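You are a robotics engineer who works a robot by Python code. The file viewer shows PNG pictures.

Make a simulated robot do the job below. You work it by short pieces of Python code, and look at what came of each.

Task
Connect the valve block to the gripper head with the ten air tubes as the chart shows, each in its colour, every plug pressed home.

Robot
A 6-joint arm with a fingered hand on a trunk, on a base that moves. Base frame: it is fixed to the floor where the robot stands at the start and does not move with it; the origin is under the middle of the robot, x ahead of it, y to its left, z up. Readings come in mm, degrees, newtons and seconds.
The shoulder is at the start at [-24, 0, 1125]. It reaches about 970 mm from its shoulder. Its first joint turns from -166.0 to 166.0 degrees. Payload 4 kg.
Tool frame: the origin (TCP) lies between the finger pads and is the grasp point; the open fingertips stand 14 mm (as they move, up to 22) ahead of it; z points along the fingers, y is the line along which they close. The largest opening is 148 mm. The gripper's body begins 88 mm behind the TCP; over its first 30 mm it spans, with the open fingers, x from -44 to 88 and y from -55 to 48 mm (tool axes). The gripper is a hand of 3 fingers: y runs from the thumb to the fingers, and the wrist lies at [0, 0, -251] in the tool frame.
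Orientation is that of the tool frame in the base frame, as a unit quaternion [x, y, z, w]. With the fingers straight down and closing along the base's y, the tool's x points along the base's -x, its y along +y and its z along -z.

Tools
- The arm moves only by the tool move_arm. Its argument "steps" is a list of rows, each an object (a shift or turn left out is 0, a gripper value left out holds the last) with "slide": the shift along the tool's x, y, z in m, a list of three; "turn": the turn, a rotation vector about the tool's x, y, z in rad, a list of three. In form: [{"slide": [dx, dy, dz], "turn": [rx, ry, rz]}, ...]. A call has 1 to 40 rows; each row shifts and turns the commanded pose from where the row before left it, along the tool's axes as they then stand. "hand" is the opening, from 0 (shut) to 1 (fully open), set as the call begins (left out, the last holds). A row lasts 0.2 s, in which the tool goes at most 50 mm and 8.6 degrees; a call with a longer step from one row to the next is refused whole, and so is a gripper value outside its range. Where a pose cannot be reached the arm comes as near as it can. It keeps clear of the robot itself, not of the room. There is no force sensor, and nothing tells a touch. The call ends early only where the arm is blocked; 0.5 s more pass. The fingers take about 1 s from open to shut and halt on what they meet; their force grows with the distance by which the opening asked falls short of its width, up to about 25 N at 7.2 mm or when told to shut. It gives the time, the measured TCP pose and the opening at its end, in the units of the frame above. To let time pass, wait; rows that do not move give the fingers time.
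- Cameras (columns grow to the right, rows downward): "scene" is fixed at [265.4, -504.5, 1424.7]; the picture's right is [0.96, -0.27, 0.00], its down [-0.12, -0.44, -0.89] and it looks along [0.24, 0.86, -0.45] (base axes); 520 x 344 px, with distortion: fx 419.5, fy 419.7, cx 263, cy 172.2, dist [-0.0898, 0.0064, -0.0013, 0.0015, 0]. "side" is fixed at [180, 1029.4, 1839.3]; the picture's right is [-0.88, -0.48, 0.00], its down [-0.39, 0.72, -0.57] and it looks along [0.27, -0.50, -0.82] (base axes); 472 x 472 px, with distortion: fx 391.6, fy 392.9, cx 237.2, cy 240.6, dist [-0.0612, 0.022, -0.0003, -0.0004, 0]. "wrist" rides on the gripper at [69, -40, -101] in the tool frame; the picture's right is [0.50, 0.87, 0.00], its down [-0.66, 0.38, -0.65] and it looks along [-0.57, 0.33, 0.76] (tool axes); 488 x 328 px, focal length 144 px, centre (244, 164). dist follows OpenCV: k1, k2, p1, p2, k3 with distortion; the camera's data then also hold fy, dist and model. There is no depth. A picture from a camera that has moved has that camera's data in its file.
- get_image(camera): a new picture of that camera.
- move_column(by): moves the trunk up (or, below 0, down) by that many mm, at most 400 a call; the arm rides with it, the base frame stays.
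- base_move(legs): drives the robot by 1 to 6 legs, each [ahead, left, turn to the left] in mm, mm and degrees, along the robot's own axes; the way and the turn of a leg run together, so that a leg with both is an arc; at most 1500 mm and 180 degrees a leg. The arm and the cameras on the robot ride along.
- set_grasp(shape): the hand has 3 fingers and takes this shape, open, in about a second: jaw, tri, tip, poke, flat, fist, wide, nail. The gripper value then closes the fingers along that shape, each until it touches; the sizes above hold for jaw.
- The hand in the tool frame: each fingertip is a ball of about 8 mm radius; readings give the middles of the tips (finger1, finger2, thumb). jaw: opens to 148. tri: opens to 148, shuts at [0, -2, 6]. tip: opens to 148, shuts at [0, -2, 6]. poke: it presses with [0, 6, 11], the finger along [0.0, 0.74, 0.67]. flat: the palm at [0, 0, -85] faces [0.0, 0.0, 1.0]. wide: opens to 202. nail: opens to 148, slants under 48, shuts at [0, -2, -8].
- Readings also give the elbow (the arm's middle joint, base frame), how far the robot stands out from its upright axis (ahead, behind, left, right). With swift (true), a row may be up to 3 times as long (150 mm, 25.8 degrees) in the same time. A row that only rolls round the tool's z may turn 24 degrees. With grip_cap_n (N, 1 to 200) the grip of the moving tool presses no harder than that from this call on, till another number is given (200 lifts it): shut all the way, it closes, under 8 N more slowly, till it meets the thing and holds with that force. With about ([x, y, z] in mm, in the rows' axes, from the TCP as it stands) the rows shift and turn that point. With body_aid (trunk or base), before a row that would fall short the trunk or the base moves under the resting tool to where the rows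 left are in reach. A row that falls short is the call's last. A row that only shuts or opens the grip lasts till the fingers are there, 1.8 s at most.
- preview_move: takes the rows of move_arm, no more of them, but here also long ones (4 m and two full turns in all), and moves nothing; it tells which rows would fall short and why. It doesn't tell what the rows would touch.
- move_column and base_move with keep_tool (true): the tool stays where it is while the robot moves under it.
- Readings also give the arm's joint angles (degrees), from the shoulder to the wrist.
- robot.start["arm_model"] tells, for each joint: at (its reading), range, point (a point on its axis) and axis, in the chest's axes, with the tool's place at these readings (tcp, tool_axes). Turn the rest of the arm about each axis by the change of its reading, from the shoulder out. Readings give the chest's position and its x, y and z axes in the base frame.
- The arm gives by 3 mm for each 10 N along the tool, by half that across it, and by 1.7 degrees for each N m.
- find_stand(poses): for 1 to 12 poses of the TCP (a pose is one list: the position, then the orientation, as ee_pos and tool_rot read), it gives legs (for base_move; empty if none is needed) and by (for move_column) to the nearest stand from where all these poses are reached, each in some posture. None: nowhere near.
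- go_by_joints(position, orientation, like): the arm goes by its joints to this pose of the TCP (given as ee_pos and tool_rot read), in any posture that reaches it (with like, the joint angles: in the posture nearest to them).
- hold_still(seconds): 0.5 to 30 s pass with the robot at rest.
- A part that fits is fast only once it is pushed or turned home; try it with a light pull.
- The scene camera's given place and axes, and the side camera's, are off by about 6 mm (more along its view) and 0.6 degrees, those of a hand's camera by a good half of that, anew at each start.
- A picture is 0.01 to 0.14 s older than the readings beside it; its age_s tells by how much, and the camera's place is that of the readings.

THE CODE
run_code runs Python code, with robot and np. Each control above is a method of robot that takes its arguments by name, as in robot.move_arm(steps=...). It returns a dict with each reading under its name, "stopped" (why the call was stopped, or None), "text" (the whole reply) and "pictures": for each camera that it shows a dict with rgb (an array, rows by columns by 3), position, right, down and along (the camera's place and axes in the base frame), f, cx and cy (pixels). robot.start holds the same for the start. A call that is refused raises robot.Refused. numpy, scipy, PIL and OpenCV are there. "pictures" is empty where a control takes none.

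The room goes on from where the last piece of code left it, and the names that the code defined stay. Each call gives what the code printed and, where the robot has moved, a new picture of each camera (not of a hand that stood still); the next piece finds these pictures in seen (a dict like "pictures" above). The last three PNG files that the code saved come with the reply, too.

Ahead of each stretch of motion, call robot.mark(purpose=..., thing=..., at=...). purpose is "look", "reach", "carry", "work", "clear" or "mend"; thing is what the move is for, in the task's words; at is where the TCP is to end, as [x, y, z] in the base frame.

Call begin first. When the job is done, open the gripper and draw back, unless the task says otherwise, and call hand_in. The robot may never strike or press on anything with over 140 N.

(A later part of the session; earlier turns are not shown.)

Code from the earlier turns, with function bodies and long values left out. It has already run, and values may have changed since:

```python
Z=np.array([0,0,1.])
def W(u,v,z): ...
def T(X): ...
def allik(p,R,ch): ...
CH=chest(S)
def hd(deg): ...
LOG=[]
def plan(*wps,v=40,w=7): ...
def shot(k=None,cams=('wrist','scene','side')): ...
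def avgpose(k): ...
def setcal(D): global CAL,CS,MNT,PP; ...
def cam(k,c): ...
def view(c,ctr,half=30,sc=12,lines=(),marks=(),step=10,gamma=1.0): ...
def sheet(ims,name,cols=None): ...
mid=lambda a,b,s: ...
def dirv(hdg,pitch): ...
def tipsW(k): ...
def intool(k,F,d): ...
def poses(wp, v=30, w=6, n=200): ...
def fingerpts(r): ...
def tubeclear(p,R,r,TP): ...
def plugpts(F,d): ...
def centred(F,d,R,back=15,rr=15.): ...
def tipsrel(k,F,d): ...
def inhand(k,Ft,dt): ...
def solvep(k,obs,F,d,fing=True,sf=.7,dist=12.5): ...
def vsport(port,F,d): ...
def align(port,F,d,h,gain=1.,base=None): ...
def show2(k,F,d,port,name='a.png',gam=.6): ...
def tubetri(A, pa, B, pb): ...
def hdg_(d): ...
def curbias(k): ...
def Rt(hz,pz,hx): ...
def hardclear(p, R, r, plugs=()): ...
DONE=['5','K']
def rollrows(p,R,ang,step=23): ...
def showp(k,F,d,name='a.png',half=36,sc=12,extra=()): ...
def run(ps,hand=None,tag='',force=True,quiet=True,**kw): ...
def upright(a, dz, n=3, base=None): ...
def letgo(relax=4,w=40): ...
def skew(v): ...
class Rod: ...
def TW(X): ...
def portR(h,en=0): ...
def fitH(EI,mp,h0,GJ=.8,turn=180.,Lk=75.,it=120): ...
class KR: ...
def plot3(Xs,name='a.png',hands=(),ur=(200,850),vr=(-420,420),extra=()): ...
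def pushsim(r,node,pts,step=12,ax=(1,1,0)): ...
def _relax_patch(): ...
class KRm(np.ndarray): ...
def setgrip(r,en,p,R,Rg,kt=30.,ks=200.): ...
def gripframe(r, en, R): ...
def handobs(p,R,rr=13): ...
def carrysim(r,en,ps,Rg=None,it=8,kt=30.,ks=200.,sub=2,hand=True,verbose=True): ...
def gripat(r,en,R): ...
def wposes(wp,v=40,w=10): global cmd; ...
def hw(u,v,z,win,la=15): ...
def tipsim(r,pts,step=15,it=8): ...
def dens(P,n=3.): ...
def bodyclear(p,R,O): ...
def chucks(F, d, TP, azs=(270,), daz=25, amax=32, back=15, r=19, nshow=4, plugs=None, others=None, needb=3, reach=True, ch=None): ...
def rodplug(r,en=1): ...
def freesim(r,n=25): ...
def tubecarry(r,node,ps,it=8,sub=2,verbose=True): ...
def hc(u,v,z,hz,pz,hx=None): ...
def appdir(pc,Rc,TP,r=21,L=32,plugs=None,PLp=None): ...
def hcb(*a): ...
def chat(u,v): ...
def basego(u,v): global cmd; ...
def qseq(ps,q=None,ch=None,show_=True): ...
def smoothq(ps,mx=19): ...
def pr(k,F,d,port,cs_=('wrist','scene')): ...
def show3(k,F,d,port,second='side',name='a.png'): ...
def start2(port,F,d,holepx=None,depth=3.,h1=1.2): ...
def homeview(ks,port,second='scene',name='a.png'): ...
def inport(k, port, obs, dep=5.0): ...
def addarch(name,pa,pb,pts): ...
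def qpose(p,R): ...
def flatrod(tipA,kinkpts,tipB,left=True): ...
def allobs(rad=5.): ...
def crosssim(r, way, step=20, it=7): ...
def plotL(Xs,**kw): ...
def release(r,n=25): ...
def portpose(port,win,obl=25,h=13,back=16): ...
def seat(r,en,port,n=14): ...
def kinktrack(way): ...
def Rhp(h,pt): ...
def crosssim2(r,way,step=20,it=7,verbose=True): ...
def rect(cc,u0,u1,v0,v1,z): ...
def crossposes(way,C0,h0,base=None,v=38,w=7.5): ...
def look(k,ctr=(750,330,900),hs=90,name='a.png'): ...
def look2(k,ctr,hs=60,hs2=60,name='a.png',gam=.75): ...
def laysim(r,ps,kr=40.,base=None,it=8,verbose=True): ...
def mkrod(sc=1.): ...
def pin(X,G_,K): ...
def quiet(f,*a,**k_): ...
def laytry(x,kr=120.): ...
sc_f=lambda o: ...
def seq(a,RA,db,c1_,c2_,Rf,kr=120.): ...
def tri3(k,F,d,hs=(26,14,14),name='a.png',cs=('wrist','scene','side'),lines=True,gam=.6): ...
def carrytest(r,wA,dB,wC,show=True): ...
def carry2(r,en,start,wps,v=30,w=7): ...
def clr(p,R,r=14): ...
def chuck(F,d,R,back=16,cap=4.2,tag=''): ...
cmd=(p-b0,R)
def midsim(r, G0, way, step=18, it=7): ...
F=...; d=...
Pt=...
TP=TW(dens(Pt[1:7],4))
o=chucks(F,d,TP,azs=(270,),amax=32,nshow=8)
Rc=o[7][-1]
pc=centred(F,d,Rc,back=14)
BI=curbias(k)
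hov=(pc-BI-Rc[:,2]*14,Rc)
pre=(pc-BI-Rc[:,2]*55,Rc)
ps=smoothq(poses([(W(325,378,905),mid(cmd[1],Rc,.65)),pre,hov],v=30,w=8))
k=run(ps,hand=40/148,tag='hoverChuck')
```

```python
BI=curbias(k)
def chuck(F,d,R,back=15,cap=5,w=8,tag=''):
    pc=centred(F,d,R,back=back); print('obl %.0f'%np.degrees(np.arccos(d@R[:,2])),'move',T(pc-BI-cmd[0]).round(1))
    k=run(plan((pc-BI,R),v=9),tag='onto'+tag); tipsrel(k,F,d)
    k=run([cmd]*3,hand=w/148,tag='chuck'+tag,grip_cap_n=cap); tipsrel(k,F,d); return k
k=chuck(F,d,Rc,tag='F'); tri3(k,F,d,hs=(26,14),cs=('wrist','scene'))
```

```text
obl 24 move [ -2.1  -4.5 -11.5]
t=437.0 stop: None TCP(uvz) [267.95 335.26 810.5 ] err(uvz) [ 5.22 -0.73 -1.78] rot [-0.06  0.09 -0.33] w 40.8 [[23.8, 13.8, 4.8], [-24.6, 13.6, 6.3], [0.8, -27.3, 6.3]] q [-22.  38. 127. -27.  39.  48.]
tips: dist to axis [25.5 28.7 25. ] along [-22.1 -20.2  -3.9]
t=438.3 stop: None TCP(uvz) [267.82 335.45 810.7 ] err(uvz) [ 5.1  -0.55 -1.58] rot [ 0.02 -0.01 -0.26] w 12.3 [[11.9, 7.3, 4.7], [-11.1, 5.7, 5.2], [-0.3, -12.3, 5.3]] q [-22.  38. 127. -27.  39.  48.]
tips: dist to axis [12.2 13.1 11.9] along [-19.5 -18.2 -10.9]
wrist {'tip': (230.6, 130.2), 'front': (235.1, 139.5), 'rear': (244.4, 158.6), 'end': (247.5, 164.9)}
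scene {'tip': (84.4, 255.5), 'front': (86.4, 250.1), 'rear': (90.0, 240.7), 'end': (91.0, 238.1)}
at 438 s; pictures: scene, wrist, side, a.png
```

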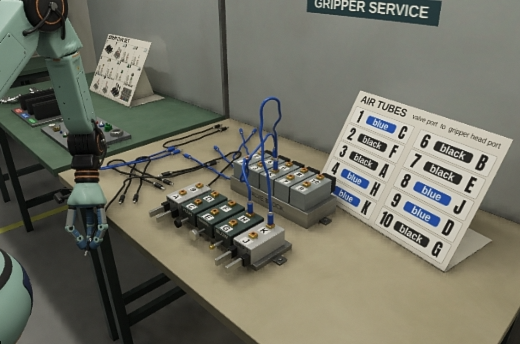

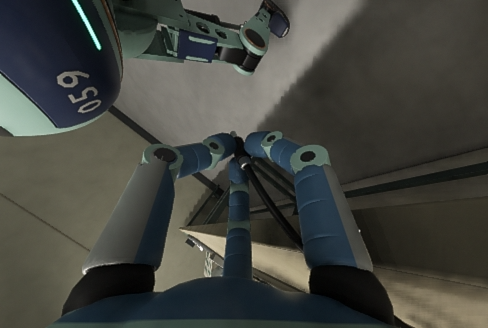

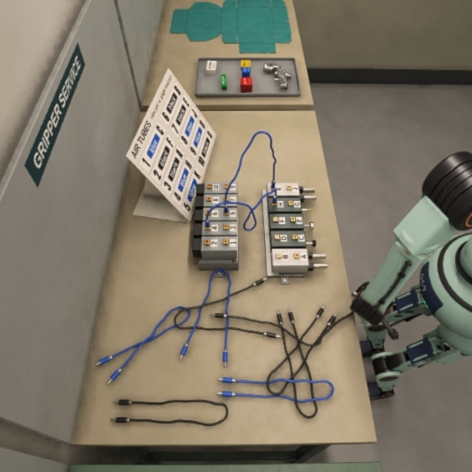

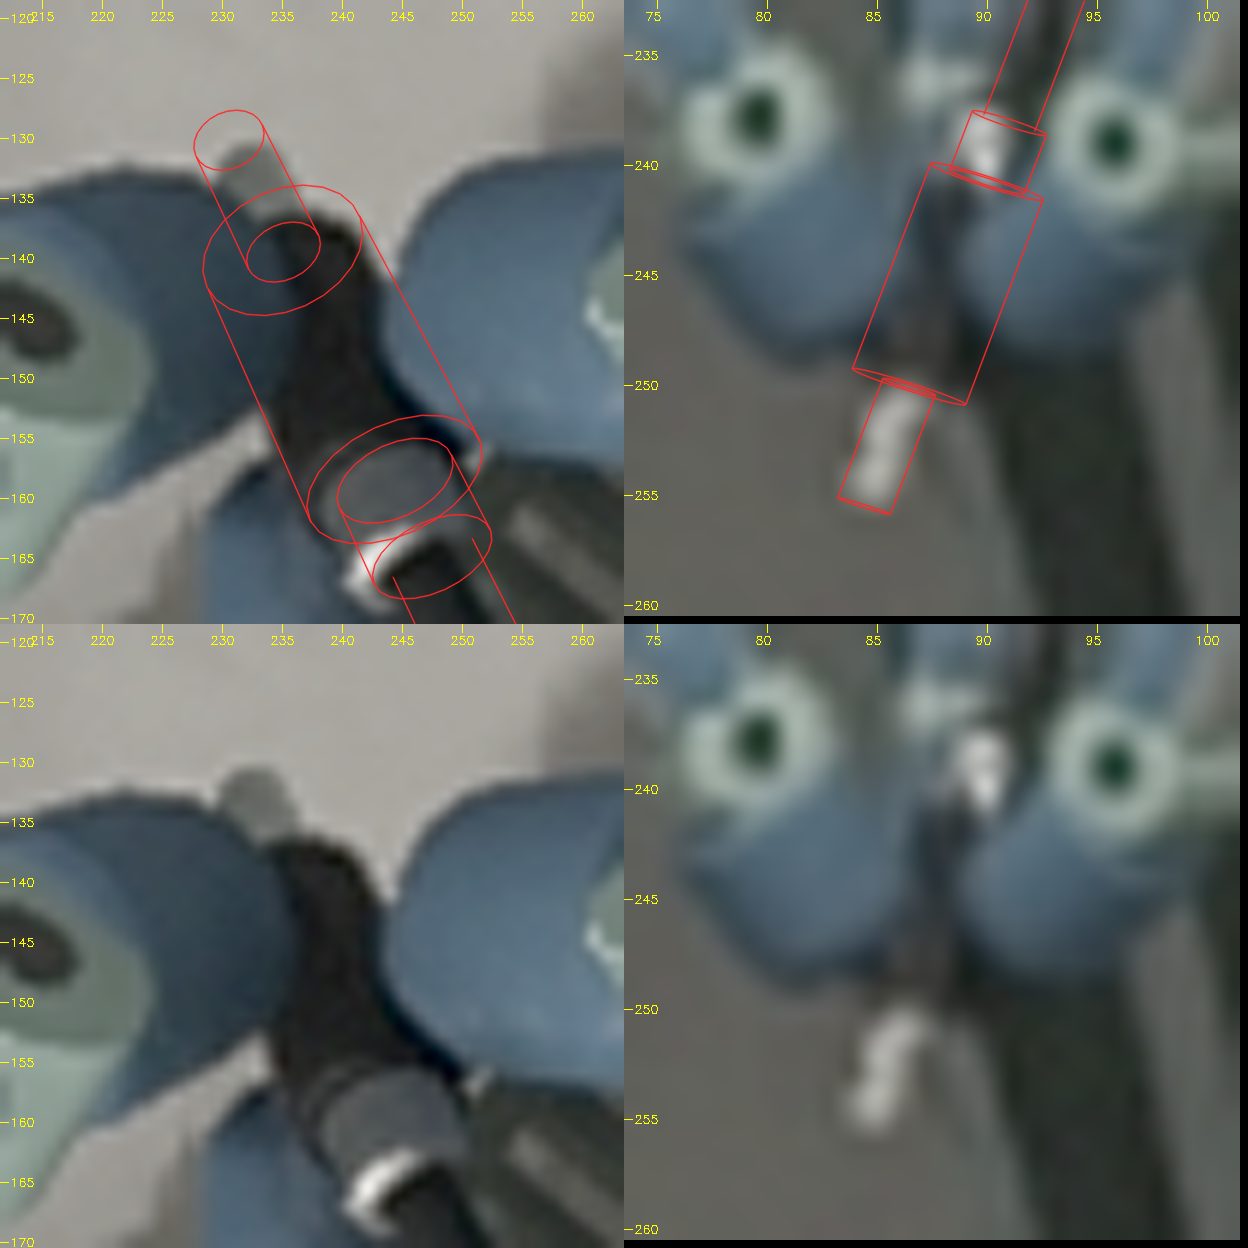

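```python
F,d=solvep(k,[('wrist','tip',(233,133.3)),('wrist','rear',(243.8,160)),('wrist','end',(245.8,165.8)),('scene','tip',(84.7,255.3)),('scene','front',(86.4,250.1))],F,d); Ft,dt=intool(k,F,d)
win=70; (pF,RF),FtF,dtF=portpose('F',win,obl=28,h=14)
ps=poses([hcb(272,335,880,215,-52,105),hcb(355,280,960,235,-54,134),hcb(455,190,985,262,-64,155),hcb(522,112,983,265,-88,win+88),(pF-BI,RF)],v=34,w=7.5); qseq(ps)
print([int(hardclear(p+BI,R,14,DONE)) for p,R in ps],clr(pF,RF))
robot.mark(purpose='carry',thing='plug of the black tube to port F',at=[float(x) for x in pF])
k=run(ps,tag='carryF'); F,d=inhand(k,FtF,dtF); show2(k,F,d,'F'); pr(k,F,d,'F')
```

```text
res [-1.5 -2.2 -0.5 -0.6  0.7  0.4  2.6 -0.1  2.2 -1.2  0.5  0.4 -0.9  0.1]
in tool F [ 0.27 -4.61 19.36] d [-0.03 -0.33  0.94] a' 71 az -94
j3 [127, 125, 122, 121, 120, 118, 116, 115, 114, 114, 113, 110, 106, 100, 95, 92, 90, 88, 87, 86, 86]
j4 [-23, -17, -14, -15, -18, -21, -24, -28, -31, -34, -35, -32, -26, -16, -6, 4, 13, 22, 30, 34, 36]
j5 [41, 48, 56, 60, 63, 66, 67, 66, 64, 60, 56, 52, 50, 50, 52, 54, 55, 57, 60, 62, 63]
j6 [41, 29, 19, 13, 6, 0, -7, -14, -21, -27, -34, -42, -54, -67, -80, -91, -100, -109, -117, -121, -123]
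[16, 22, 34, 52, 63, 75, 84, 76, 69, 65, 65, 64, 59, 59, 62, 60, 51, 39, 28, 21, 18] ({'5K': (2, 1), '4H': (-5, 18)}, np.float64(18.5))
t=442.9 stop: None TCP(uvz) [536.39  93.11 961.  ] err(uvz) [ 4.43  1.05 -3.87] rot [-0.18 -0.1  -0.11] w 10.7 [[12.9, 5.4, 6.4], [-11.1, 6.5, 5.4], [-0.8, -10.0, 4.8]] q [  32.   37.   85.   36.   63. -122.]
wrist {'tip': (229.0, 130.5), 'front': (234.3, 140.1), 'rear': (244.9, 159.6), 'end': (248.4, 165.9)} hole [224.  122.6]
scene {'tip': (231.1, 197.2), 'front': (230.8, 192.0), 'rear': (230.4, 182.9), 'end': (230.2, 180.2)} hole [231.5 202. ]
at 443 s; pictures: scene, wrist, side, a.png
```

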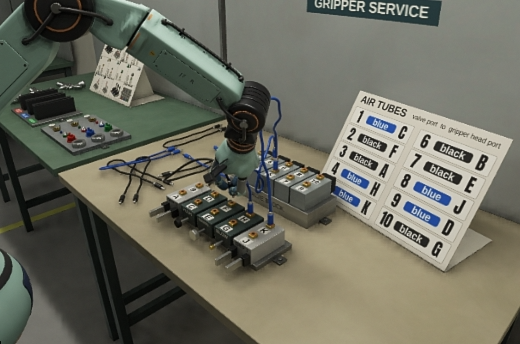

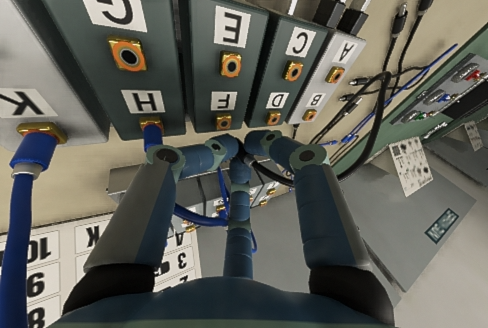

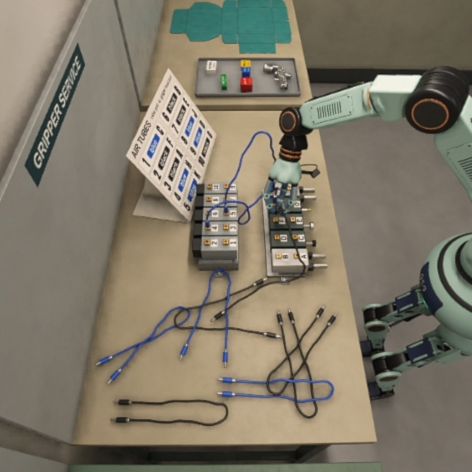

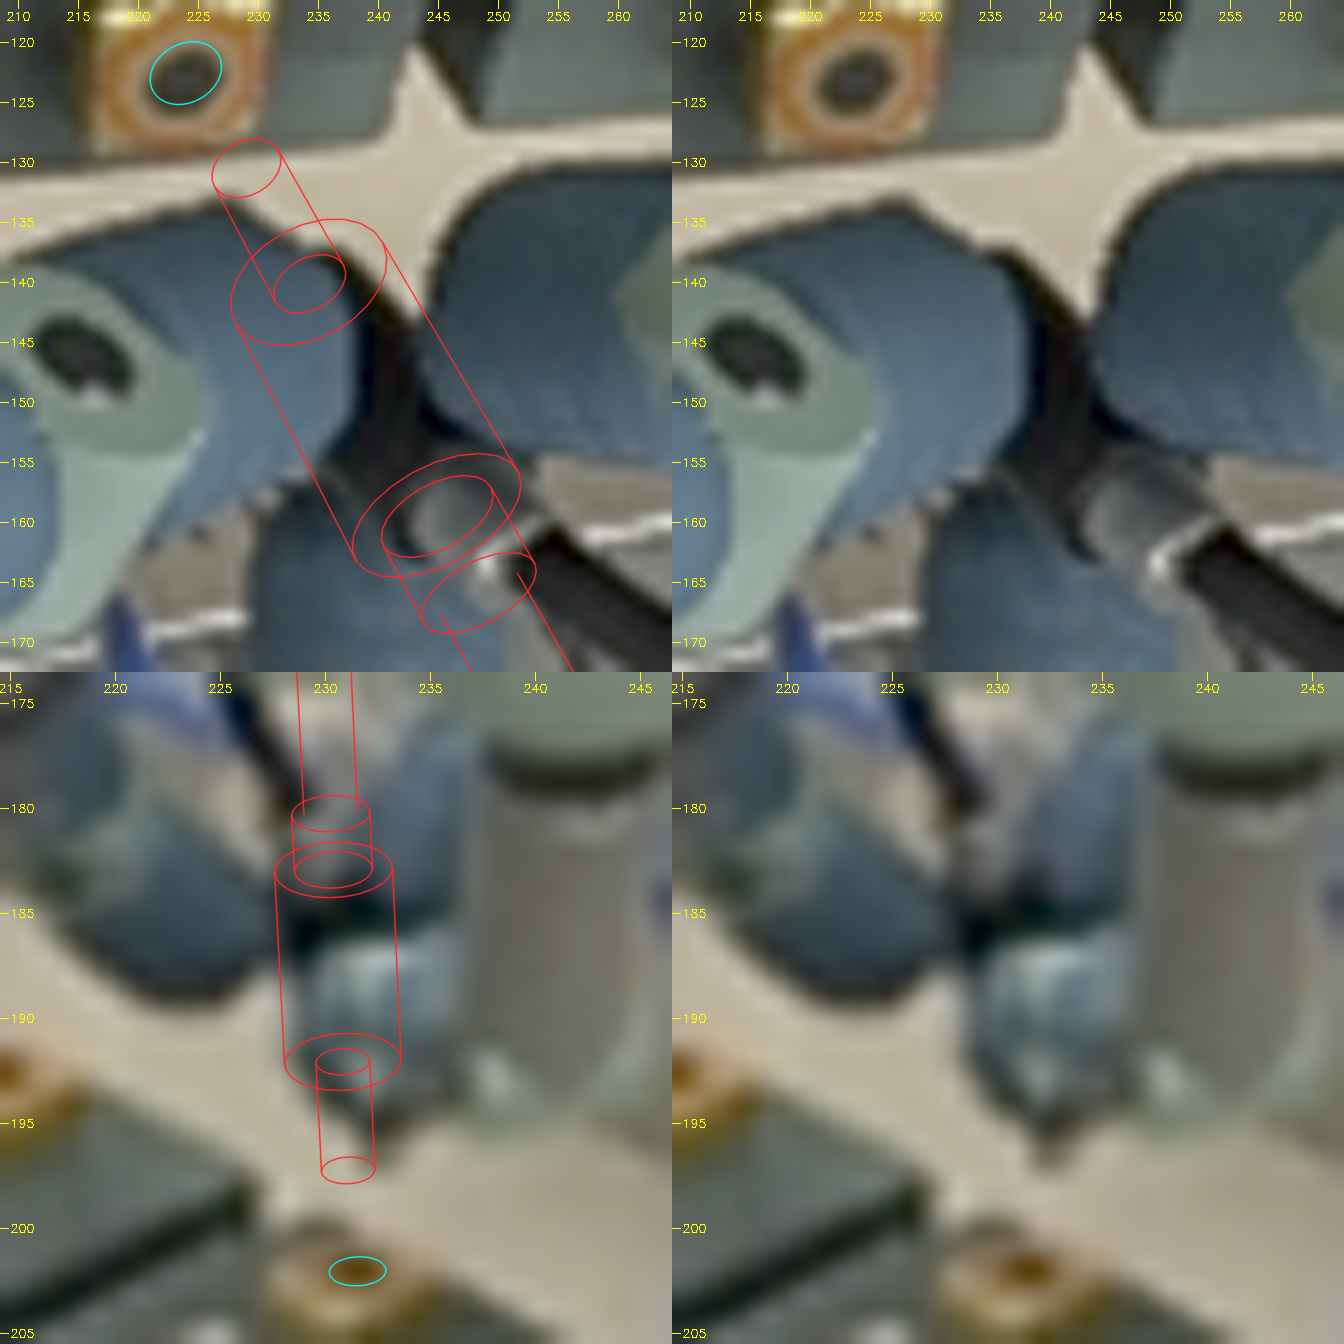

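```python
F,d=solvep(k,[('wrist','rear',(246,157.8)),('wrist','end',(251.3,162.6)),('wrist','tip',(226,135.5),1.5),('scene','tip',(232.4,196.6)),('scene','end',(229.2,180.6),.5)],F,d); Ft,dt=intool(k,F,d); tipsrel(k,F,d); vsport('F',F,d)
tri3(k,F,d,hs=(26,14,14))
```

```text
res [ 1.3 -0.5 -0.9  0.5  1.3 -0.9  1.   0.3 -0.5  0.   0.3  0.1 -0.4 -0.4]
in tool F [-2.35 -5.31 21.3 ] d [-0.16 -0.46  0.87] a' 61 az -109
tips: dist to axis [12.3 12.2 11.9] along [-20.4 -17.9 -12.5]
tip end - port (uvz) [ 4.7  0.4 12.5] tilt uv deg [ 8.9 -3.3]
wrist {'tip': (227.9, 134.1), 'front': (234.0, 141.8), 'rear': (246.6, 157.6), 'end': (250.8, 162.9)}
scene {'tip': (232.7, 196.7), 'front': (231.5, 191.8), 'rear': (229.5, 183.1), 'end': (228.9, 180.6)}
side {'tip': (273.9, 216.4), 'front': (275.0, 213.7), 'rear': (277.0, 208.9), 'end': (277.6, 207.5)}
at 443 s; pictures: a.png
```

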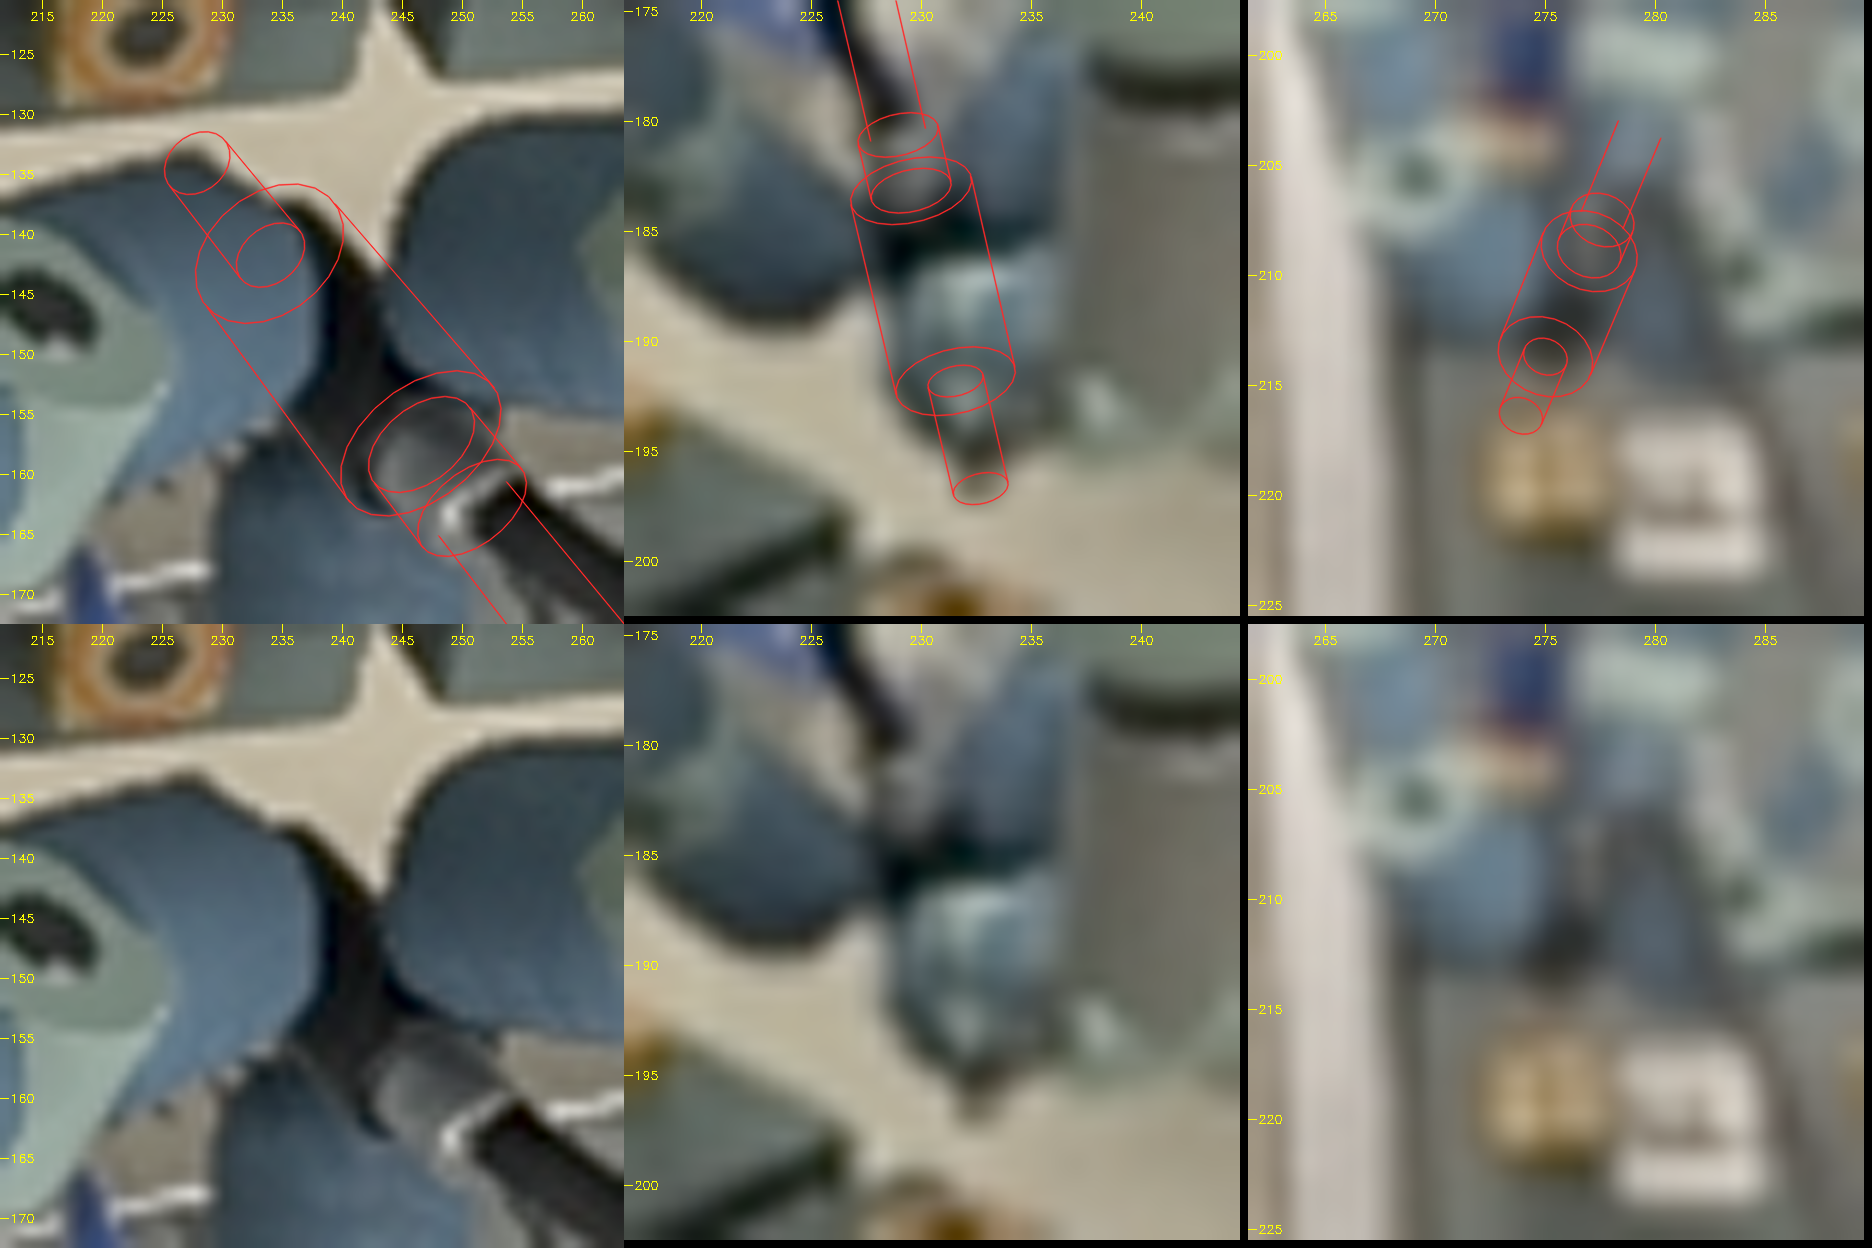

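```python
F,d=solvep(k,[('wrist','rear',(246.2,157.6)),('wrist','end',(251.3,162.6)),('wrist','front',(232.9,142.6),.8),('wrist','tip',(226.6,135.6),.8),('scene','tip',(232.4,196.6)),('scene','end',(229.2,180.6),.5)],F,d); Ft,dt=intool(k,F,d); vsport('F',F,d)
g=align('F',F,d,3.5,.7); print(clr(g[0]+BI,g[1]),clr(g[0]+BI-Z*8,g[1]))
k=run(plan(g,v=7,w=5),tag='alignF'); F,d=inhand(k,Ft,dt); vsport('F',F,d); show2(k,F,d,'F'); pr(k,F,d,'F')
```

```text
res [ 0.9 -0.  -0.6  0.3  0.9 -0.6  0.9 -1.2  2.   0.1 -0.7  0.   0.4  0.2 -0.6 -0.4]
in tool F [-2.71 -5.53 20.95] d [-0.18 -0.47  0.86] a' 60 az -111
tip end - port (uvz) [ 5.1 -0.3 12.8] tilt uv deg [ 9.7 -4.2]
({'5K': (-6, -15), '4H': (3, 8)}, np.float64(11.4)) ({'5K': (-4, -15), '4H': (2, 2)}, np.float64(6.7))
t=445.0 stop: None TCP(uvz) [536.22  90.57 953.7 ] err(uvz) [ 4.75  0.22 -2.71] rot [-0.15  0.02  0.13] w 7.8 [[10.3, 6.1, 6.2], [-10.2, 5.9, 5.5], [0.4, -11.8, 6.1]] q [  32.   42.   77.   32.   71. -116.]
tip end - port (uvz) [ 0.6 -0.8  4.9] tilt uv deg [ 2.8 -1.2]
wrist {'tip': (227.3, 134.6), 'front': (233.6, 142.1), 'rear': (246.6, 157.6), 'end': (251.0, 162.8)} hole [226.1 131.4]
scene {'tip': (231.8, 200.3), 'front': (231.3, 195.2), 'rear': (230.4, 186.2), 'end': (230.1, 183.6)} hole [231.5 202. ]
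at 445 s; pictures: scene, wrist, side, a.png
```

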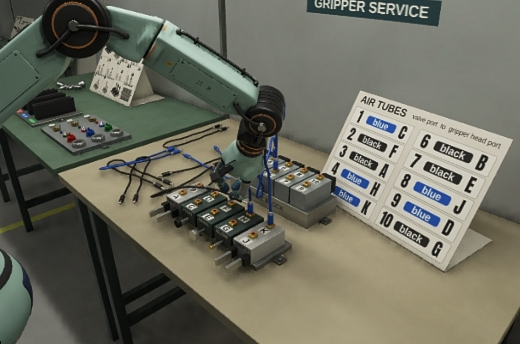

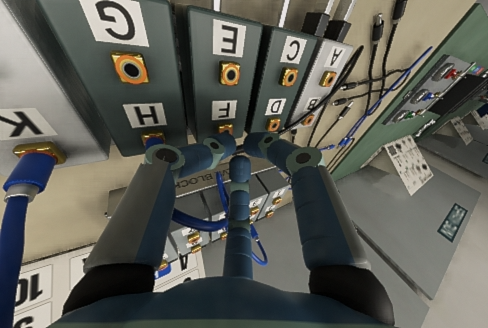

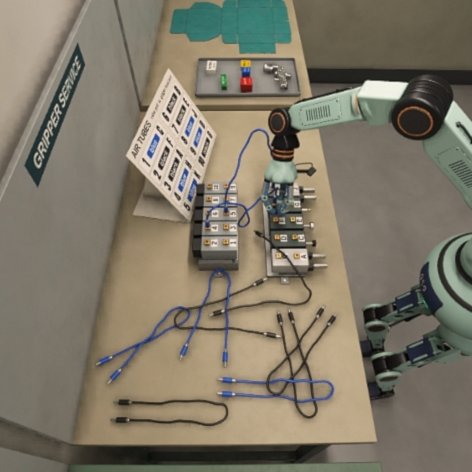

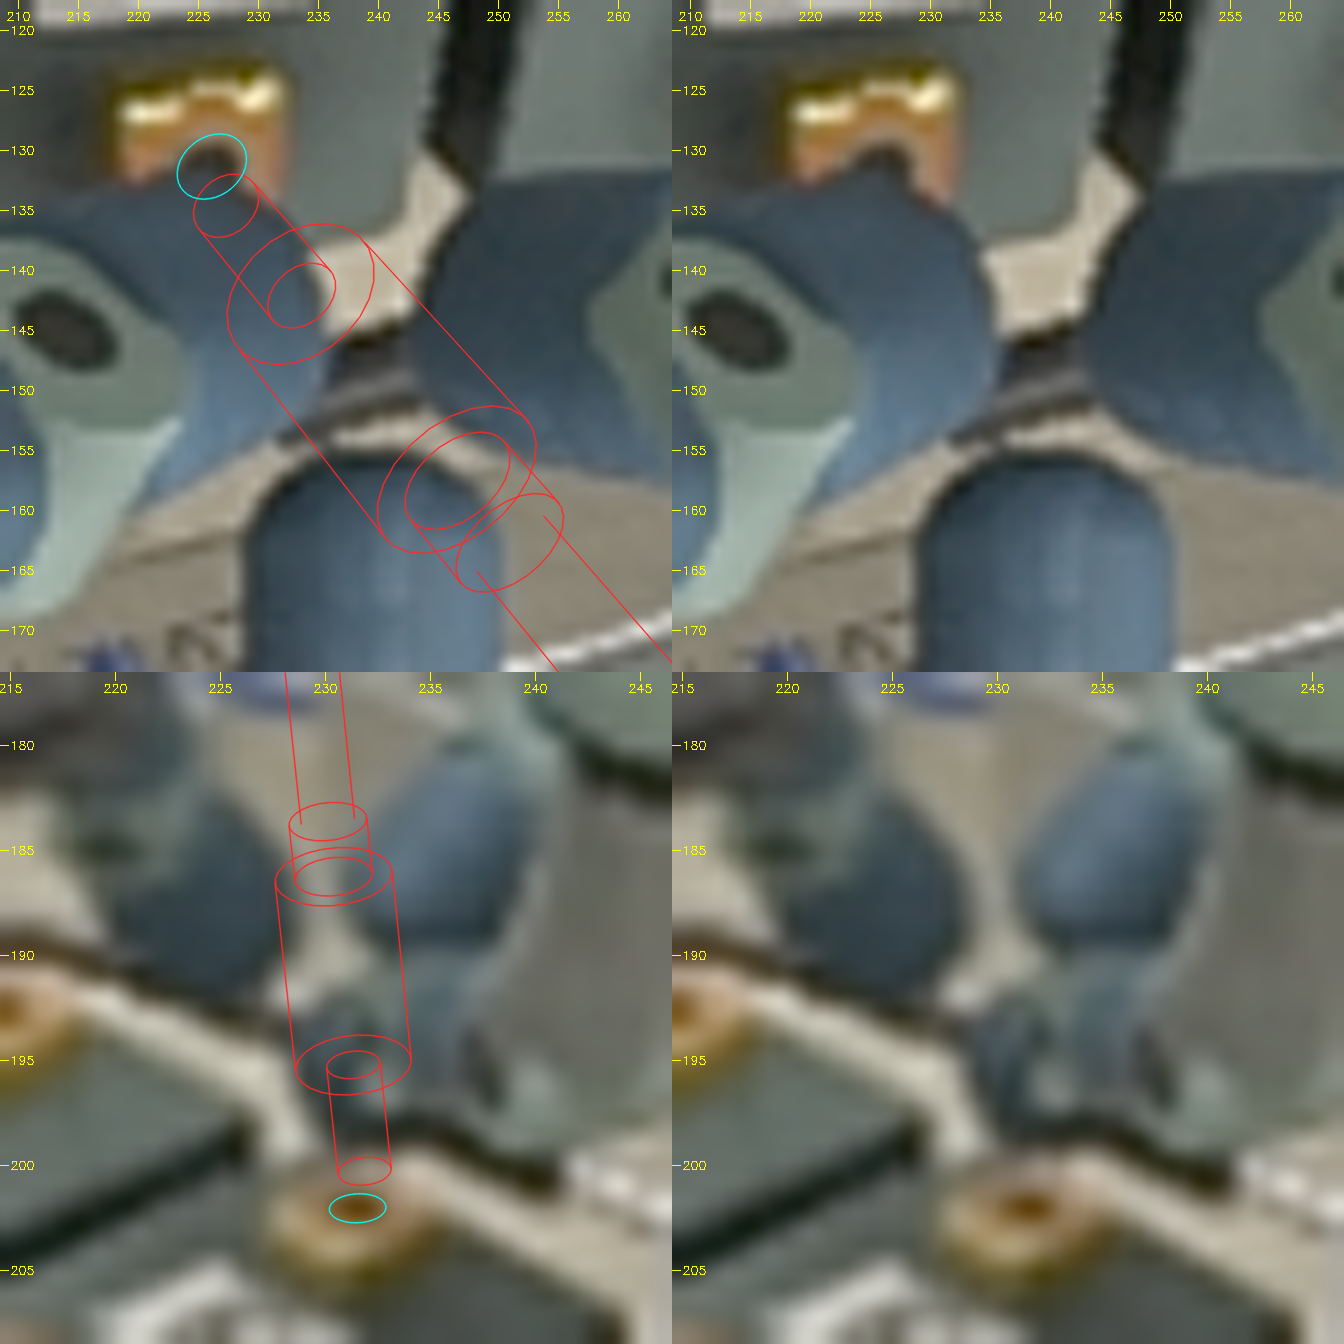

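```python
print(LOG[5].keys())
for i,L in enumerate(LOG):
    r_=L['r'] if 'r' in L else L
    try:
        w=r_['grip_width']
        if w<22:
            t=tipsW(i); p,R=avgpose(i); tt=(t-p)@R
            print(i,L['tag'],'t=%.1f'%r_['time'] if 'time' in r_ else '', 'w',w,'r',np.hypot(tt[:,0],tt[:,1]).round(1),'z',tt[:,2].round(1))
    except Exception as e: print(i,e); break
```

```text
dict_keys(['tag', 'r', 'cmd', 'pics', 'touch'])
5 close t=8.6 w 5.0 r [ 9.5 10.7  3.8] z [4.8 4.1 2.5]
7 pinch t=11.6 w 13.3 r [12.7 11.5  7.6] z [3.9 3.8 2.2]
8 lift t=13.1 w 12.7 r [12.7 12.2  8.6] z [3.9 5.3 2.7]
9 carry t=15.7 w 9.9 r [14.2 13.1 13. ] z [5.4 6.5 5.7]
10 base t=17.8 w 9.9 r [14.2 13.1 13. ] z [5.4 6.5 5.7]
13 pinch t=22.8 w 15.7 r [14.2 14.2 10.8] z [5.2 5.6 3.2]
14 reopen t=24.3 w 21.5 r [17.6 17.  18.3] z [4.8 5.6 6.2]
15 pinch t=30.3 w 19.5 r [14.5 13.5 13.3] z [4.  4.4 3.9]
16 lift t=32.1 w 19.5 r [14.5 13.5 13.3] z [4.  4.4 3.9]
17 raise t=35.6 w 11.4 r [13.5 13.7 14.4] z [5.6 5.9 6.4]
18 preB t=38.8 w 20.8 r [18.2 18.3 18.9] z [6.4 6.4 5.7]
19 downB t=39.6 w 20.8 r [18.2 18.3 18.9] z [6.4 6.4 5.7]
20 pinch t=41.1 w 14.6 r [11.9 11.1 11.5] z [4.7 3.7 3. ]
22 downB t=46.5 w 18.6 r [17.  17.4 16.2] z [5.9 5.9 6.2]
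23 pinch t=47.9 w 15.6 r [10.1 14.  14.5] z [3.8 5.3 4.6]
24 raise t=49.1 w 15.0 r [ 9.2 14.  14.5] z [3.4 5.3 4.6]
25 raise t=51.0 w 11.4 r [12.5 12.3 14.2] z [4.8 6.1 5.8]
28 pinch t=57.2 w 14.6 r [10.9 13.7 12.3] z [5.  3.8 5.4]
30 'wrist'
at 445 s; pictures: none, as the robot has not moved
```

```python
print([k_ for k_ in LOG[100]['r'].keys()])
key=[k_ for k_ in LOG[100]['r'].keys() if 'tip' in k_.lower()][0]
for i,L in enumerate(LOG):
    r_=L['r']; w=r_['grip_width']
    if w<19 and i>29:
        tt=np.array(r_[key] if not isinstance(r_[key],dict) else list(r_[key].values()),float)
        print(i,L['tag'],'t=%.1f'%r_['time'],'w',w,'r',np.hypot(tt[:,0],tt[:,1]).round(1).tolist())
```

```text
['stopped', 'text', 'time', 'ee_pos', 'tool_rot', 'grip_width', 'shape', 'fingertips', 'joint angles', 'elbow', "joints allow a turn about the tool's z of", 'trunk travel left (down, up)', 'robot x, y, heading', 'stands out', 'chest position', 'chest axes']
31 pinch t=62.0 w 16.8 r [10.3, 12.7, 15.2]
32 slide t=64.6 w 11.3 r [13.1, 12.9, 14.1]
33 up t=66.8 w 11.4 r [13.1, 12.9, 14.1]
38 shutN t=74.3 w 16.1 r [15.3, 13.6, 15.9]
39 slide t=75.5 w 15.8 r [15.1, 13.6, 15.9]
40 slide t=77.4 w 15.8 r [15.1, 13.6, 15.9]
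41 set t=77.8 w 15.8 r [15.1, 13.6, 15.9]
47 grip t=88.0 w 12.3 r [7.8, 11.7, 14.5]
48 raise t=90.6 w 12.4 r [8.9, 12.8, 13.4]
49 raise t=94.1 w 9.3 r [4.1, 7.6, 9.5]
50 wait t=98.9 w 0.2 r [6.9, 5.9, 6.0]
54 shutN t=105.3 w 18.2 r [16.8, 14.9, 19.0]
55 pull t=108.3 w 0.0 r [6.7, 7.7, 7.7]
58 shutN t=114.7 w 16.5 r [12.8, 13.1, 15.7]
59 lift t=116.0 w 15.4 r [12.5, 13.1, 15.7]
60 R1 out 1 t=119.5 w 13.2 r [11.4, 11.1, 16.2]
61 R1 out 2 t=121.9 w 13.6 r [11.4, 11.1, 16.2]
62 R1 lay t=128.2 w 13.5 r [10.5, 10.8, 16.2]
63 R1 edge t=130.2 w 13.5 r [10.5, 10.8, 16.2]
68 chuck t=140.0 w 12.0 r [11.6, 13.2, 13.8]
69 hoverK t=144.7 w 11.5 r [12.8, 13.0, 13.8]
70 alignK t=146.2 w 11.4 r [12.8, 13.0, 13.8]
71 insK t=150.6 w 10.3 r [12.4, 12.9, 11.8]
72 alignK t=152.5 w 10.1 r [12.1, 13.6, 13.2]
73 insK t=157.9 w 10.1 r [11.0, 11.8, 13.2]
74 insK t=159.2 w 9.3 r [11.3, 13.0, 12.4]
75 insK t=160.9 w 11.0 r [11.3, 11.8, 10.1]
76 pressK t=161.9 w 11.2 r [11.3, 12.3, 10.1]
77 pullK t=163.0 w 9.6 r [10.7, 12.5, 13.0]
78 pullK t=163.7 w 9.1 r [10.8, 12.7, 13.0]
79 relax t=164.2 w 9.2 r [10.8, 12.7, 13.0]
83 shutX t=173.7 w 15.3 r [15.7, 10.5, 13.7]
84 edgeB t=177.0 w 14.2 r [14.4, 9.8, 11.4]
85 low t=177.8 w 14.2 r [14.4, 9.8, 11.4]
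92 chuckB t=195.6 w 10.2 r [12.6, 14.2, 10.9]
93 hover5 t=202.4 w 9.3 r [12.1, 13.1, 10.9]
94 align5 t=203.3 w 9.3 r [12.1, 13.1, 10.9]
95 ins5 t=204.6 w 9.1 r [12.1, 13.1, 10.9]
96 press5 t=206.8 w 9.0 r [12.0, 12.7, 9.5]
97 pull5 t=207.7 w 8.2 r [12.3, 12.3, 10.1]
98 relax t=208.1 w 8.2 r [12.3, 12.3, 10.1]
102 shutX t=219.2 w 14.2 r [16.6, 8.4, 12.1]
103 edgeA t=222.2 w 13.1 r [15.8, 7.7, 10.1]
104 low t=223.1 w 12.0 r [11.6, 10.5, 9.0]
108 chuck t=229.6 w 9.7 r [12.8, 14.2, 11.1]
109 liftA t=237.2 w 0.1 r [7.7, 7.6, 6.2]
112 shutX t=243.9 w 15.6 r [11.5, 12.7, 16.3]
113 edge t=246.3 w 15.8 r [9.8, 12.7, 16.3]
114 low t=247.2 w 13.2 r [6.6, 7.9, 9.6]
118 chuck t=254.1 w 9.6 r [12.1, 13.3, 9.5]
119 hoverH t=259.0 w 9.7 r [13.5, 14.1, 7.6]
120 alignH t=260.6 w 8.9 r [11.9, 13.8, 8.5]
121 insH t=264.0 w 0.0 r [6.8, 7.2, 5.6]
125 shutX t=270.9 w 13.6 r [7.8, 16.5, 9.9]
126 edge t=277.1 w 11.4 r [7.2, 8.3, 8.9]
131 shutN t=286.4 w 16.2 r [14.7, 16.4, 16.0]
132 liftN t=287.3 w 16.1 r [14.5, 16.9, 16.0]
133 edge t=293.6 w 11.1 r [8.3, 9.6, 13.3]
138 chuck0 t=303.4 w 10.7 r [13.5, 14.0, 12.5]
139 pullout t=304.9 w 10.6 r [13.5, 12.6, 11.0]
140 hoverH t=310.3 w 9.5 r [13.9, 14.6, 11.0]
141 alignH t=311.3 w 9.6 r [13.9, 14.6, 11.0]
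142 insH t=312.8 w 10.7 r [13.9, 14.3, 9.7]
143 unload t=313.8 w 10.7 r [13.9, 14.5, 11.0]
144 insH t=315.1 w 11.1 r [13.6, 14.5, 11.0]
145 insH t=316.4 w 11.4 r [13.9, 14.6, 10.1]
146 insH t=317.7 w 11.0 r [12.7, 13.4, 10.1]
147 pressH t=319.1 w 11.5 r [12.7, 13.9, 7.7]
148 pullH t=320.1 w 9.2 r [12.5, 12.6, 10.4]
149 relax t=320.6 w 8.7 r [12.5, 12.6, 8.8]
154 cage t=331.0 w 0.0 r [9.4, 11.6, 8.3]
155 tubecarry t=336.2 w 0.0 r [9.4, 11.6, 6.8]
156 base t=340.5 w 0.0 r [9.4, 11.6, 6.8]
157 slide t=342.9 w 10.3 r [12.6, 12.3, 13.4]
158 base t=344.7 w 10.3 r [12.6, 12.3, 13.4]
161 chuck t=352.1 w 11.9 r [15.3, 12.9, 11.9]
162 hover4 t=358.3 w 12.8 r [15.6, 12.7, 11.9]
163 align4 t=359.6 w 12.8 r [15.6, 12.7, 11.9]
164 ins4 t=360.9 w 12.5 r [14.8, 12.7, 11.9]
165 ins4 t=362.8 w 12.3 r [15.2, 12.8, 10.0]
166 ins4 t=364.1 w 13.0 r [14.5, 12.2, 9.7]
167 press4 t=365.4 w 13.2 r [14.3, 12.2, 9.3]
168 pull4 t=366.6 w 11.7 r [13.9, 11.5, 9.9]
169 relax t=367.2 w 11.7 r [13.9, 11.5, 9.9]
176 shutN t=379.6 w 18.4 r [16.1, 15.3, 15.9]
177 liftN t=380.4 w 18.0 r [16.1, 15.3, 17.0]
178 lift4a t=382.9 w 15.1 r [14.6, 13.4, 15.1]
179 lift4b t=384.9 w 13.5 r [12.7, 11.7, 15.7]
180 lift4c t=387.0 w 13.2 r [13.6, 11.5, 15.0]
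181 layA t=390.1 w 12.8 r [14.0, 10.7, 15.0]
182 base t=392.6 w 13.0 r [14.0, 10.9, 15.0]
183 layC t=395.6 w 12.2 r [14.0, 10.4, 14.3]
184 layD t=396.6 w 12.6 r [14.0, 11.0, 14.3]
188 chuckF t=405.9 w 9.5 r [12.4, 15.0, 9.1]
189 carryF1 t=409.3 w 10.2 r [13.8, 15.4, 9.1]
190 base t=419.9 w 0.0 r [7.3, 8.1, 5.7]
191 base t=421.6 w 0.0 r [7.3, 8.1, 5.7]
194 shutTube t=426.5 w 0.0 r [12.2, 9.9, 7.1]
195 swingTube t=430.0 w 0.0 r [11.4, 9.9, 7.1]
196 swingTube2 t=431.9 w 0.0 r [11.4, 9.9, 7.1]
200 chuckF t=438.3 w 12.3 r [14.0, 12.5, 12.3]
201 carryF t=442.9 w 10.7 r [14.0, 12.9, 10.0]
202 alignF t=445.0 w 7.8 r [12.0, 11.8, 11.8]
at 445 s; pictures: none, as the robot has not moved
```

```python
k=shot(); cw=cam(k,'wrist'); s_=cam(k,'side'); sc_=cam(k,'scene')
sheet([view(cw,(262,140),60,8,gamma=.6),view(sc_,(205,188),40,12,gamma=.6,step=5),view(s_,(266,238),24,20,gamma=.7,step=5),view(s_,(265,270),60,8,gamma=.7)],'a.png',2)
```

```text
at 445 s; pictures: a.png
```

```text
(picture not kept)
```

```python
sd=[(261.3,235),(266,238),(270,241.5),(276,248),(285,255.5),(293,267),(301,278),(307,288),(310,294),(306,302),(295,304),(275,301.5),(250,305.5),(223,310.5)]
P1=tubetri(sc_,[(228,194.5),(220,191.3),(210,188.6),(195,186.3),(180,186.2),(165,190)],s_,sd[:8])
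P2=tubetri(cw,[(278,133),(288,127),(305,114),(320,103)],s_,sd[:8])
print([ (cw.proj(x).round(1)) for x in P1[:2]])
for z in (875,885,895): print(z,[T(s_.onz(np.array(a),z)).round(1) for a in ((253.5,230.3),(261.3,235))],[cw.proj(s_.onz(np.array(a),z)).round(1) for a in ((253.5,230.3),(256,232),(261.3,235))],[sc_.proj(s_.onz(np.array(a),z)).round(1) for a in ((253.5,230.3),(261.3,235))])
```

```text
(228, 194.5) [573. 151. 898.] 0.1
(220, 191.3) [561. 168. 905.] 0.1
(210, 188.6) [547. 190. 909.] 0.1
(195, 186.3) [523. 221. 913.] 0.1
(180, 186.2) [501. 256. 909.] 0.2
(165, 190) [476. 290. 894.] 0.1
(278, 133) [556. 177. 909.] 0.1
(288, 127) [547. 190. 910.] 0.1
(305, 114) [530. 212. 911.] 0.1
(320, 103) [515. 230. 912.] 0.1
[array([255.2, 141.5]), array([269.9, 135.8])]
875 [array([602. , 109.5, 875. ]), array([578.9, 127.3, 875. ])] [array([220.9, 152.7]), array([225.2, 148.1]), array([233.1, 138.4])] [array([247.7, 204. ]), array([236.2, 204.8])]
885 [array([602.6, 116.8, 885. ]), array([579.8, 134.4, 885. ])] [array([227.9, 156.2]), array([232.3, 151.7]), array([240.4, 142.1])] [array([245.9, 199.5]), array([234.5, 200.2])]
895 [array([603.2, 124. , 895. ]), array([580.6, 141.5, 895. ])] [array([235. , 159.8]), array([239.4, 155.3]), array([247.8, 145.8])] [array([244., 195.]), array([232.7, 195.7])]
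at 445 s; pictures: none, as the robot has not moved
```

```python
F,d=solvep(k,[('side','tip',(253.6,230.4)),('side','fer',(261.3,235)),('wrist','mid',(239.5,148.3),1.5),('scene','fer',(233,196.5),1.)],W(595,122,885),dirv(312,-20),fing=False)
print(T(F),hdg_(d),np.degrees(np.arcsin(d[2])),T(F-39*d))
Pt=np.array([T(F+14*d),T(F-31*d),[561,168,905],[547,190,909.5],[523,221,913],[501,256,909],[476,290,894],[455,325,878],[456,343,868],[485,345,858],[555,332,856],[625,345,854],[690,365,860],[737,374,855]])
TP=TW(dens(Pt[1:8],4))
res=[]
for hz in range(285,346,10):
    for pz in (-48,-52,-56,-60,-64):
        for dx in (-20,-10,0,10,20):
            R=Rt(hz,pz,hz-90+dx); dt_=R.T@d; C=F-39*d; p=C-6*R[:,2]
            res.append((round(np.degrees(np.arccos(dt_[2]))),round(np.degrees(np.arctan2(dt_[1],dt_[0]))%360),hz,pz,hz-90+dx,round(hardclear(p,R,19,DONE),1),round(tubeclear(p,R,19,TP),1),round(bodyclear(p,R,TP)),clr(p,R,19)[0]['4H']))
for x in sorted([x for x in res if x[5]>2 and x[6]>1 and abs(x[1]-270)<25])[:14]: print(x,[q.round().astype(int).tolist() for q in allik(F-39*d-6*Rt(*x[2:5])[:,2],Rt(*x[2:5]),CH) if abs(q[3])<100])
```

```text
res [-0.1  0.   0.2  0.3 -1.   0.1 -0.4 -0.8]
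[594.71 121.42 882.72] 305.141483820242 -25.93204222925717 [574.52 150.1  899.78]
at 445 s; pictures: none, as the robot has not moved
```

```python
def hardclear(p,R,r,plugs=(),who=False):
    H=np.vstack([fingerpts(r),[[0,0,-150,38],[0,0,-200,42],[0,0,-250,55]]]); X=T(p+H[:,:3]@R.T); o=[]
    bx=[('head',(448,-58,850),(551,250,906)),('rail',(440,-66,850),(567,258,872)),('valve',(650,-43,850),(781,228,941)),('vbase',(648,-50,850),(775,238,897)),('table',(335,-500,818),(1040,690,850.3))]
    for n,P in PP.items():
        t=T(P); bx.append((n,t-[8,8,9],t+[8,8,0]))
    for n,lo,hi in bx: e=np.linalg.norm(np.maximum(0,np.maximum(np.array(lo)-X,X-np.array(hi))),axis=1)-H[:,3]; o.append((e.min(),n,int(e.argmin())))
    for n in plugs:
        t=T(PP[n]); dz=np.maximum(0,X[:,2]-t[2]-28); e=np.hypot(np.hypot(X[:,0]-t[0],X[:,1]-t[1]),dz)-6.5-H[:,3]; o.append((e.min(),'plug'+n,int(e.argmin())))
    m=min(o); return (round(float(m[0]),1),m[1],'f%d.%d'%(m[2]//19,m[2]%19)) if who else m[0]
res=[]
for hz in range(265,346,10):
    for pz in (-48,-52,-56,-60,-64,-68):
        for dx in (-30,-20,-10,0,10,20,30):
            R=Rt(hz,pz,hz-90+dx); dt_=R.T@d; C=F-39*d; p=C-6*R[:,2]
            res.append((round(np.degrees(np.arccos(dt_[2]))),round(np.degrees(np.arctan2(dt_[1],dt_[0]))%360),hz,pz,hz-90+dx,hardclear(p,R,17,DONE,True),round(float(tubeclear(p,R,17,TP)),1),round(bodyclear(p,R,TP)),clr(p,R,17)[0]['4H']))
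for x in sorted([x for x in res if x[5][0]>0 and x[6]>0 and abs(x[1]-270)<30])[:20]: print(x,[q.round().astype(int).tolist() for q in allik(F-39*d-6*Rt(*x[2:5])[:,2],Rt(*x[2:5]),CH) if abs(q[3])<100])
```

```text
at 445 s; pictures: none, as the robot has not moved
```

```python
for x in sorted([x for x in res if abs(x[1]-270)<30],key=lambda x:-min(x[5][0],x[6]))[:14]: print(x)
print(T(TP[:12]).round())
```

```text
(43, 286, 295, -68, 235, (-7.4, 'head', 'f0.3'), 1.8, 51, (0, 14))
(44, 273, 285, -68, 225, (-7.6, 'head', 'f0.3'), 1.3, 52, (-1, 21))
(39, 285, 295, -64, 235, (-7.7, 'head', 'f0.3'), 2.3, 47, (2, 22))
(40, 271, 285, -64, 225, (-7.8, 'head', 'f0.3'), 1.8, 48, (0, 29))
(35, 284, 295, -60, 235, (-8.0, 'head', 'f0.3'), 2.7, 42, (4, 31))
(48, 249, 265, -68, 205, (-8.4, 'D', 'f0.5'), 1.1, 56, (-7, 35))
(37, 269, 285, -60, 225, (-8.4, 'D', 'f0.6'), 2.3, 44, (2, 37))
(31, 282, 295, -56, 235, (-8.4, 'head', 'f0.3'), 3.2, 38, (7, 39))
(46, 246, 265, -64, 205, (-8.6, 'D', 'f0.6'), 1.1, 53, (-4, 40))
(42, 290, 305, -68, 235, (-8.7, 'head', 'f0.3'), 2.0, 50, (0, 13))
(27, 280, 295, -52, 235, (-8.8, 'head', 'f0.3'), 3.7, 33, (8, 48))
(38, 290, 305, -64, 235, (-8.9, 'head', 'f0.3'), 2.5, 46, (3, 22))
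(42, 293, 315, -68, 235, (-8.9, 'head', 'f0.3'), 2.1, 51, (0, 12))
(44, 243, 265, -60, 205, (-9.1, 'D', 'f0.6'), 1.1, 51, (0, 44))
[[579. 144. 896.]
 [576. 147. 898.]
 [574. 150. 899.]
 [572. 153. 900.]
 [569. 156. 901.]
 [567. 159. 902.]
 [565. 163. 903.]
 [563. 166. 904.]
 [560. 169. 905.]
 [558. 172. 906.]
 [556. 176. 907.]
 [554. 179. 908.]]
at 445 s; pictures: none, as the robot has not moved
```

```python
Rn_=Rt(295,-58,233); nrm=hd(hdg_(d)+90); dt_=Rn_.T@d; print(np.degrees(np.arccos(dt_[2])),np.degrees(np.arctan2(dt_[1],dt_[0]))%360)
def tp(C,R): return (C-6*R[:,2],R)
for bk,off,r_ in ((14,2,23),(18,2,22),(22,3,22),(25,9,20),(39,11,18),(39,13,18),(39,13,10)):
    p,R=tp(F-bk*d+off*nrm,Rn_); print(bk,off,r_,hardclear(p,R,r_,DONE,True),round(tubeclear(p,R,r_,TP),1),round(tubeclear(p,R,r_,plugpts(F,d))-3.5,1),clr(p,R,r_)[0])
BI=curbias(k); print(T(BI))
g1=tp(F-17*d+2*nrm-BI,Rn_); hov=(g1[0]-Rn_[:,2]*20,Rn_)
p,R=cmd
ps=smoothq(poses([(W(530,112,985),Rt(100,-72,168)),(W(535,150,985),Rt(280,-78,205)),(g1[0]-Rn_[:,2]*50,Rn_),hov],v=28,w=8)); qseq(ps)
print([int(hardclear(p+BI,R,24,DONE)) for p,R in ps]); print([min(clr(p+BI,R,24)[0]['4H']) for p,R in ps]); print([int(tubeclear(p+BI,R,24,TP)) for p,R in ps])
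```

```text
32.86271888088728 281.0329490576458
14 2 23 (-9.6, 'head', 'f0.7') 12.8 5.3 {'5K': (64, 93), '4H': (-5, 11)}
18 2 22 (-9.7, 'head', 'f0.6') 10.2 4.5 {'5K': (67, 95), '4H': (-9, 15)}
22 3 22 (-9.9, 'head', 'f0.6') 7.9 3.7 {'5K': (70, 98), '4H': (-11, 19)}
25 9 20 (-5.7, 'head', 'f0.6') -0.4 -4.2 {'5K': (71, 103), '4H': (-10, 22)}
39 11 18 (-5.9, 'D', 'f0.7') -5.4 -1.9 {'5K': (82, 110), '4H': (3, 35)}
39 13 18 (-5.1, 'D', 'f0.7') -7.4 -2.8 {'5K': (82, 109), '4H': (3, 35)}
39 13 10 (-0.8, 'D', 'f0.8') -9.1 -4.7 {'5K': (84, 109), '4H': (9, 35)}
[ 4.72  0.27 -2.64]
j3 [79, 79, 80, 82, 84, 87, 90, 93, 96, 98, 100, 102, 103, 102, 101, 101]
j4 [29, 22, 17, 12, 7, 3, -2, -8, -14, -21, -29, -38, -47, -54, -55, -55]
j5 [71, 71, 69, 66, 63, 59, 55, 51, 47, 45, 42, 40, 38, 36, 35, 34]
j6 [-115, -113, -112, -113, -115, -116, -116, -117, -116, -114, -112, -108, -104, -100, -99, -99]
[18, 37, 46, 50, 51, 54, 53, 52, 51, 47, 42, 35, 24, 7, 1, -1]
[-4, -4, 4, 3, 3, 5, 9, 13, 18, 21, 23, 20, 16, 6, -3, -7]
[68, 74, 71, 67, 64, 61, 58, 56, 54, 50, 43, 34, 23, 14, 9, 8]
at 445 s; pictures: none, as the robot has not moved
```

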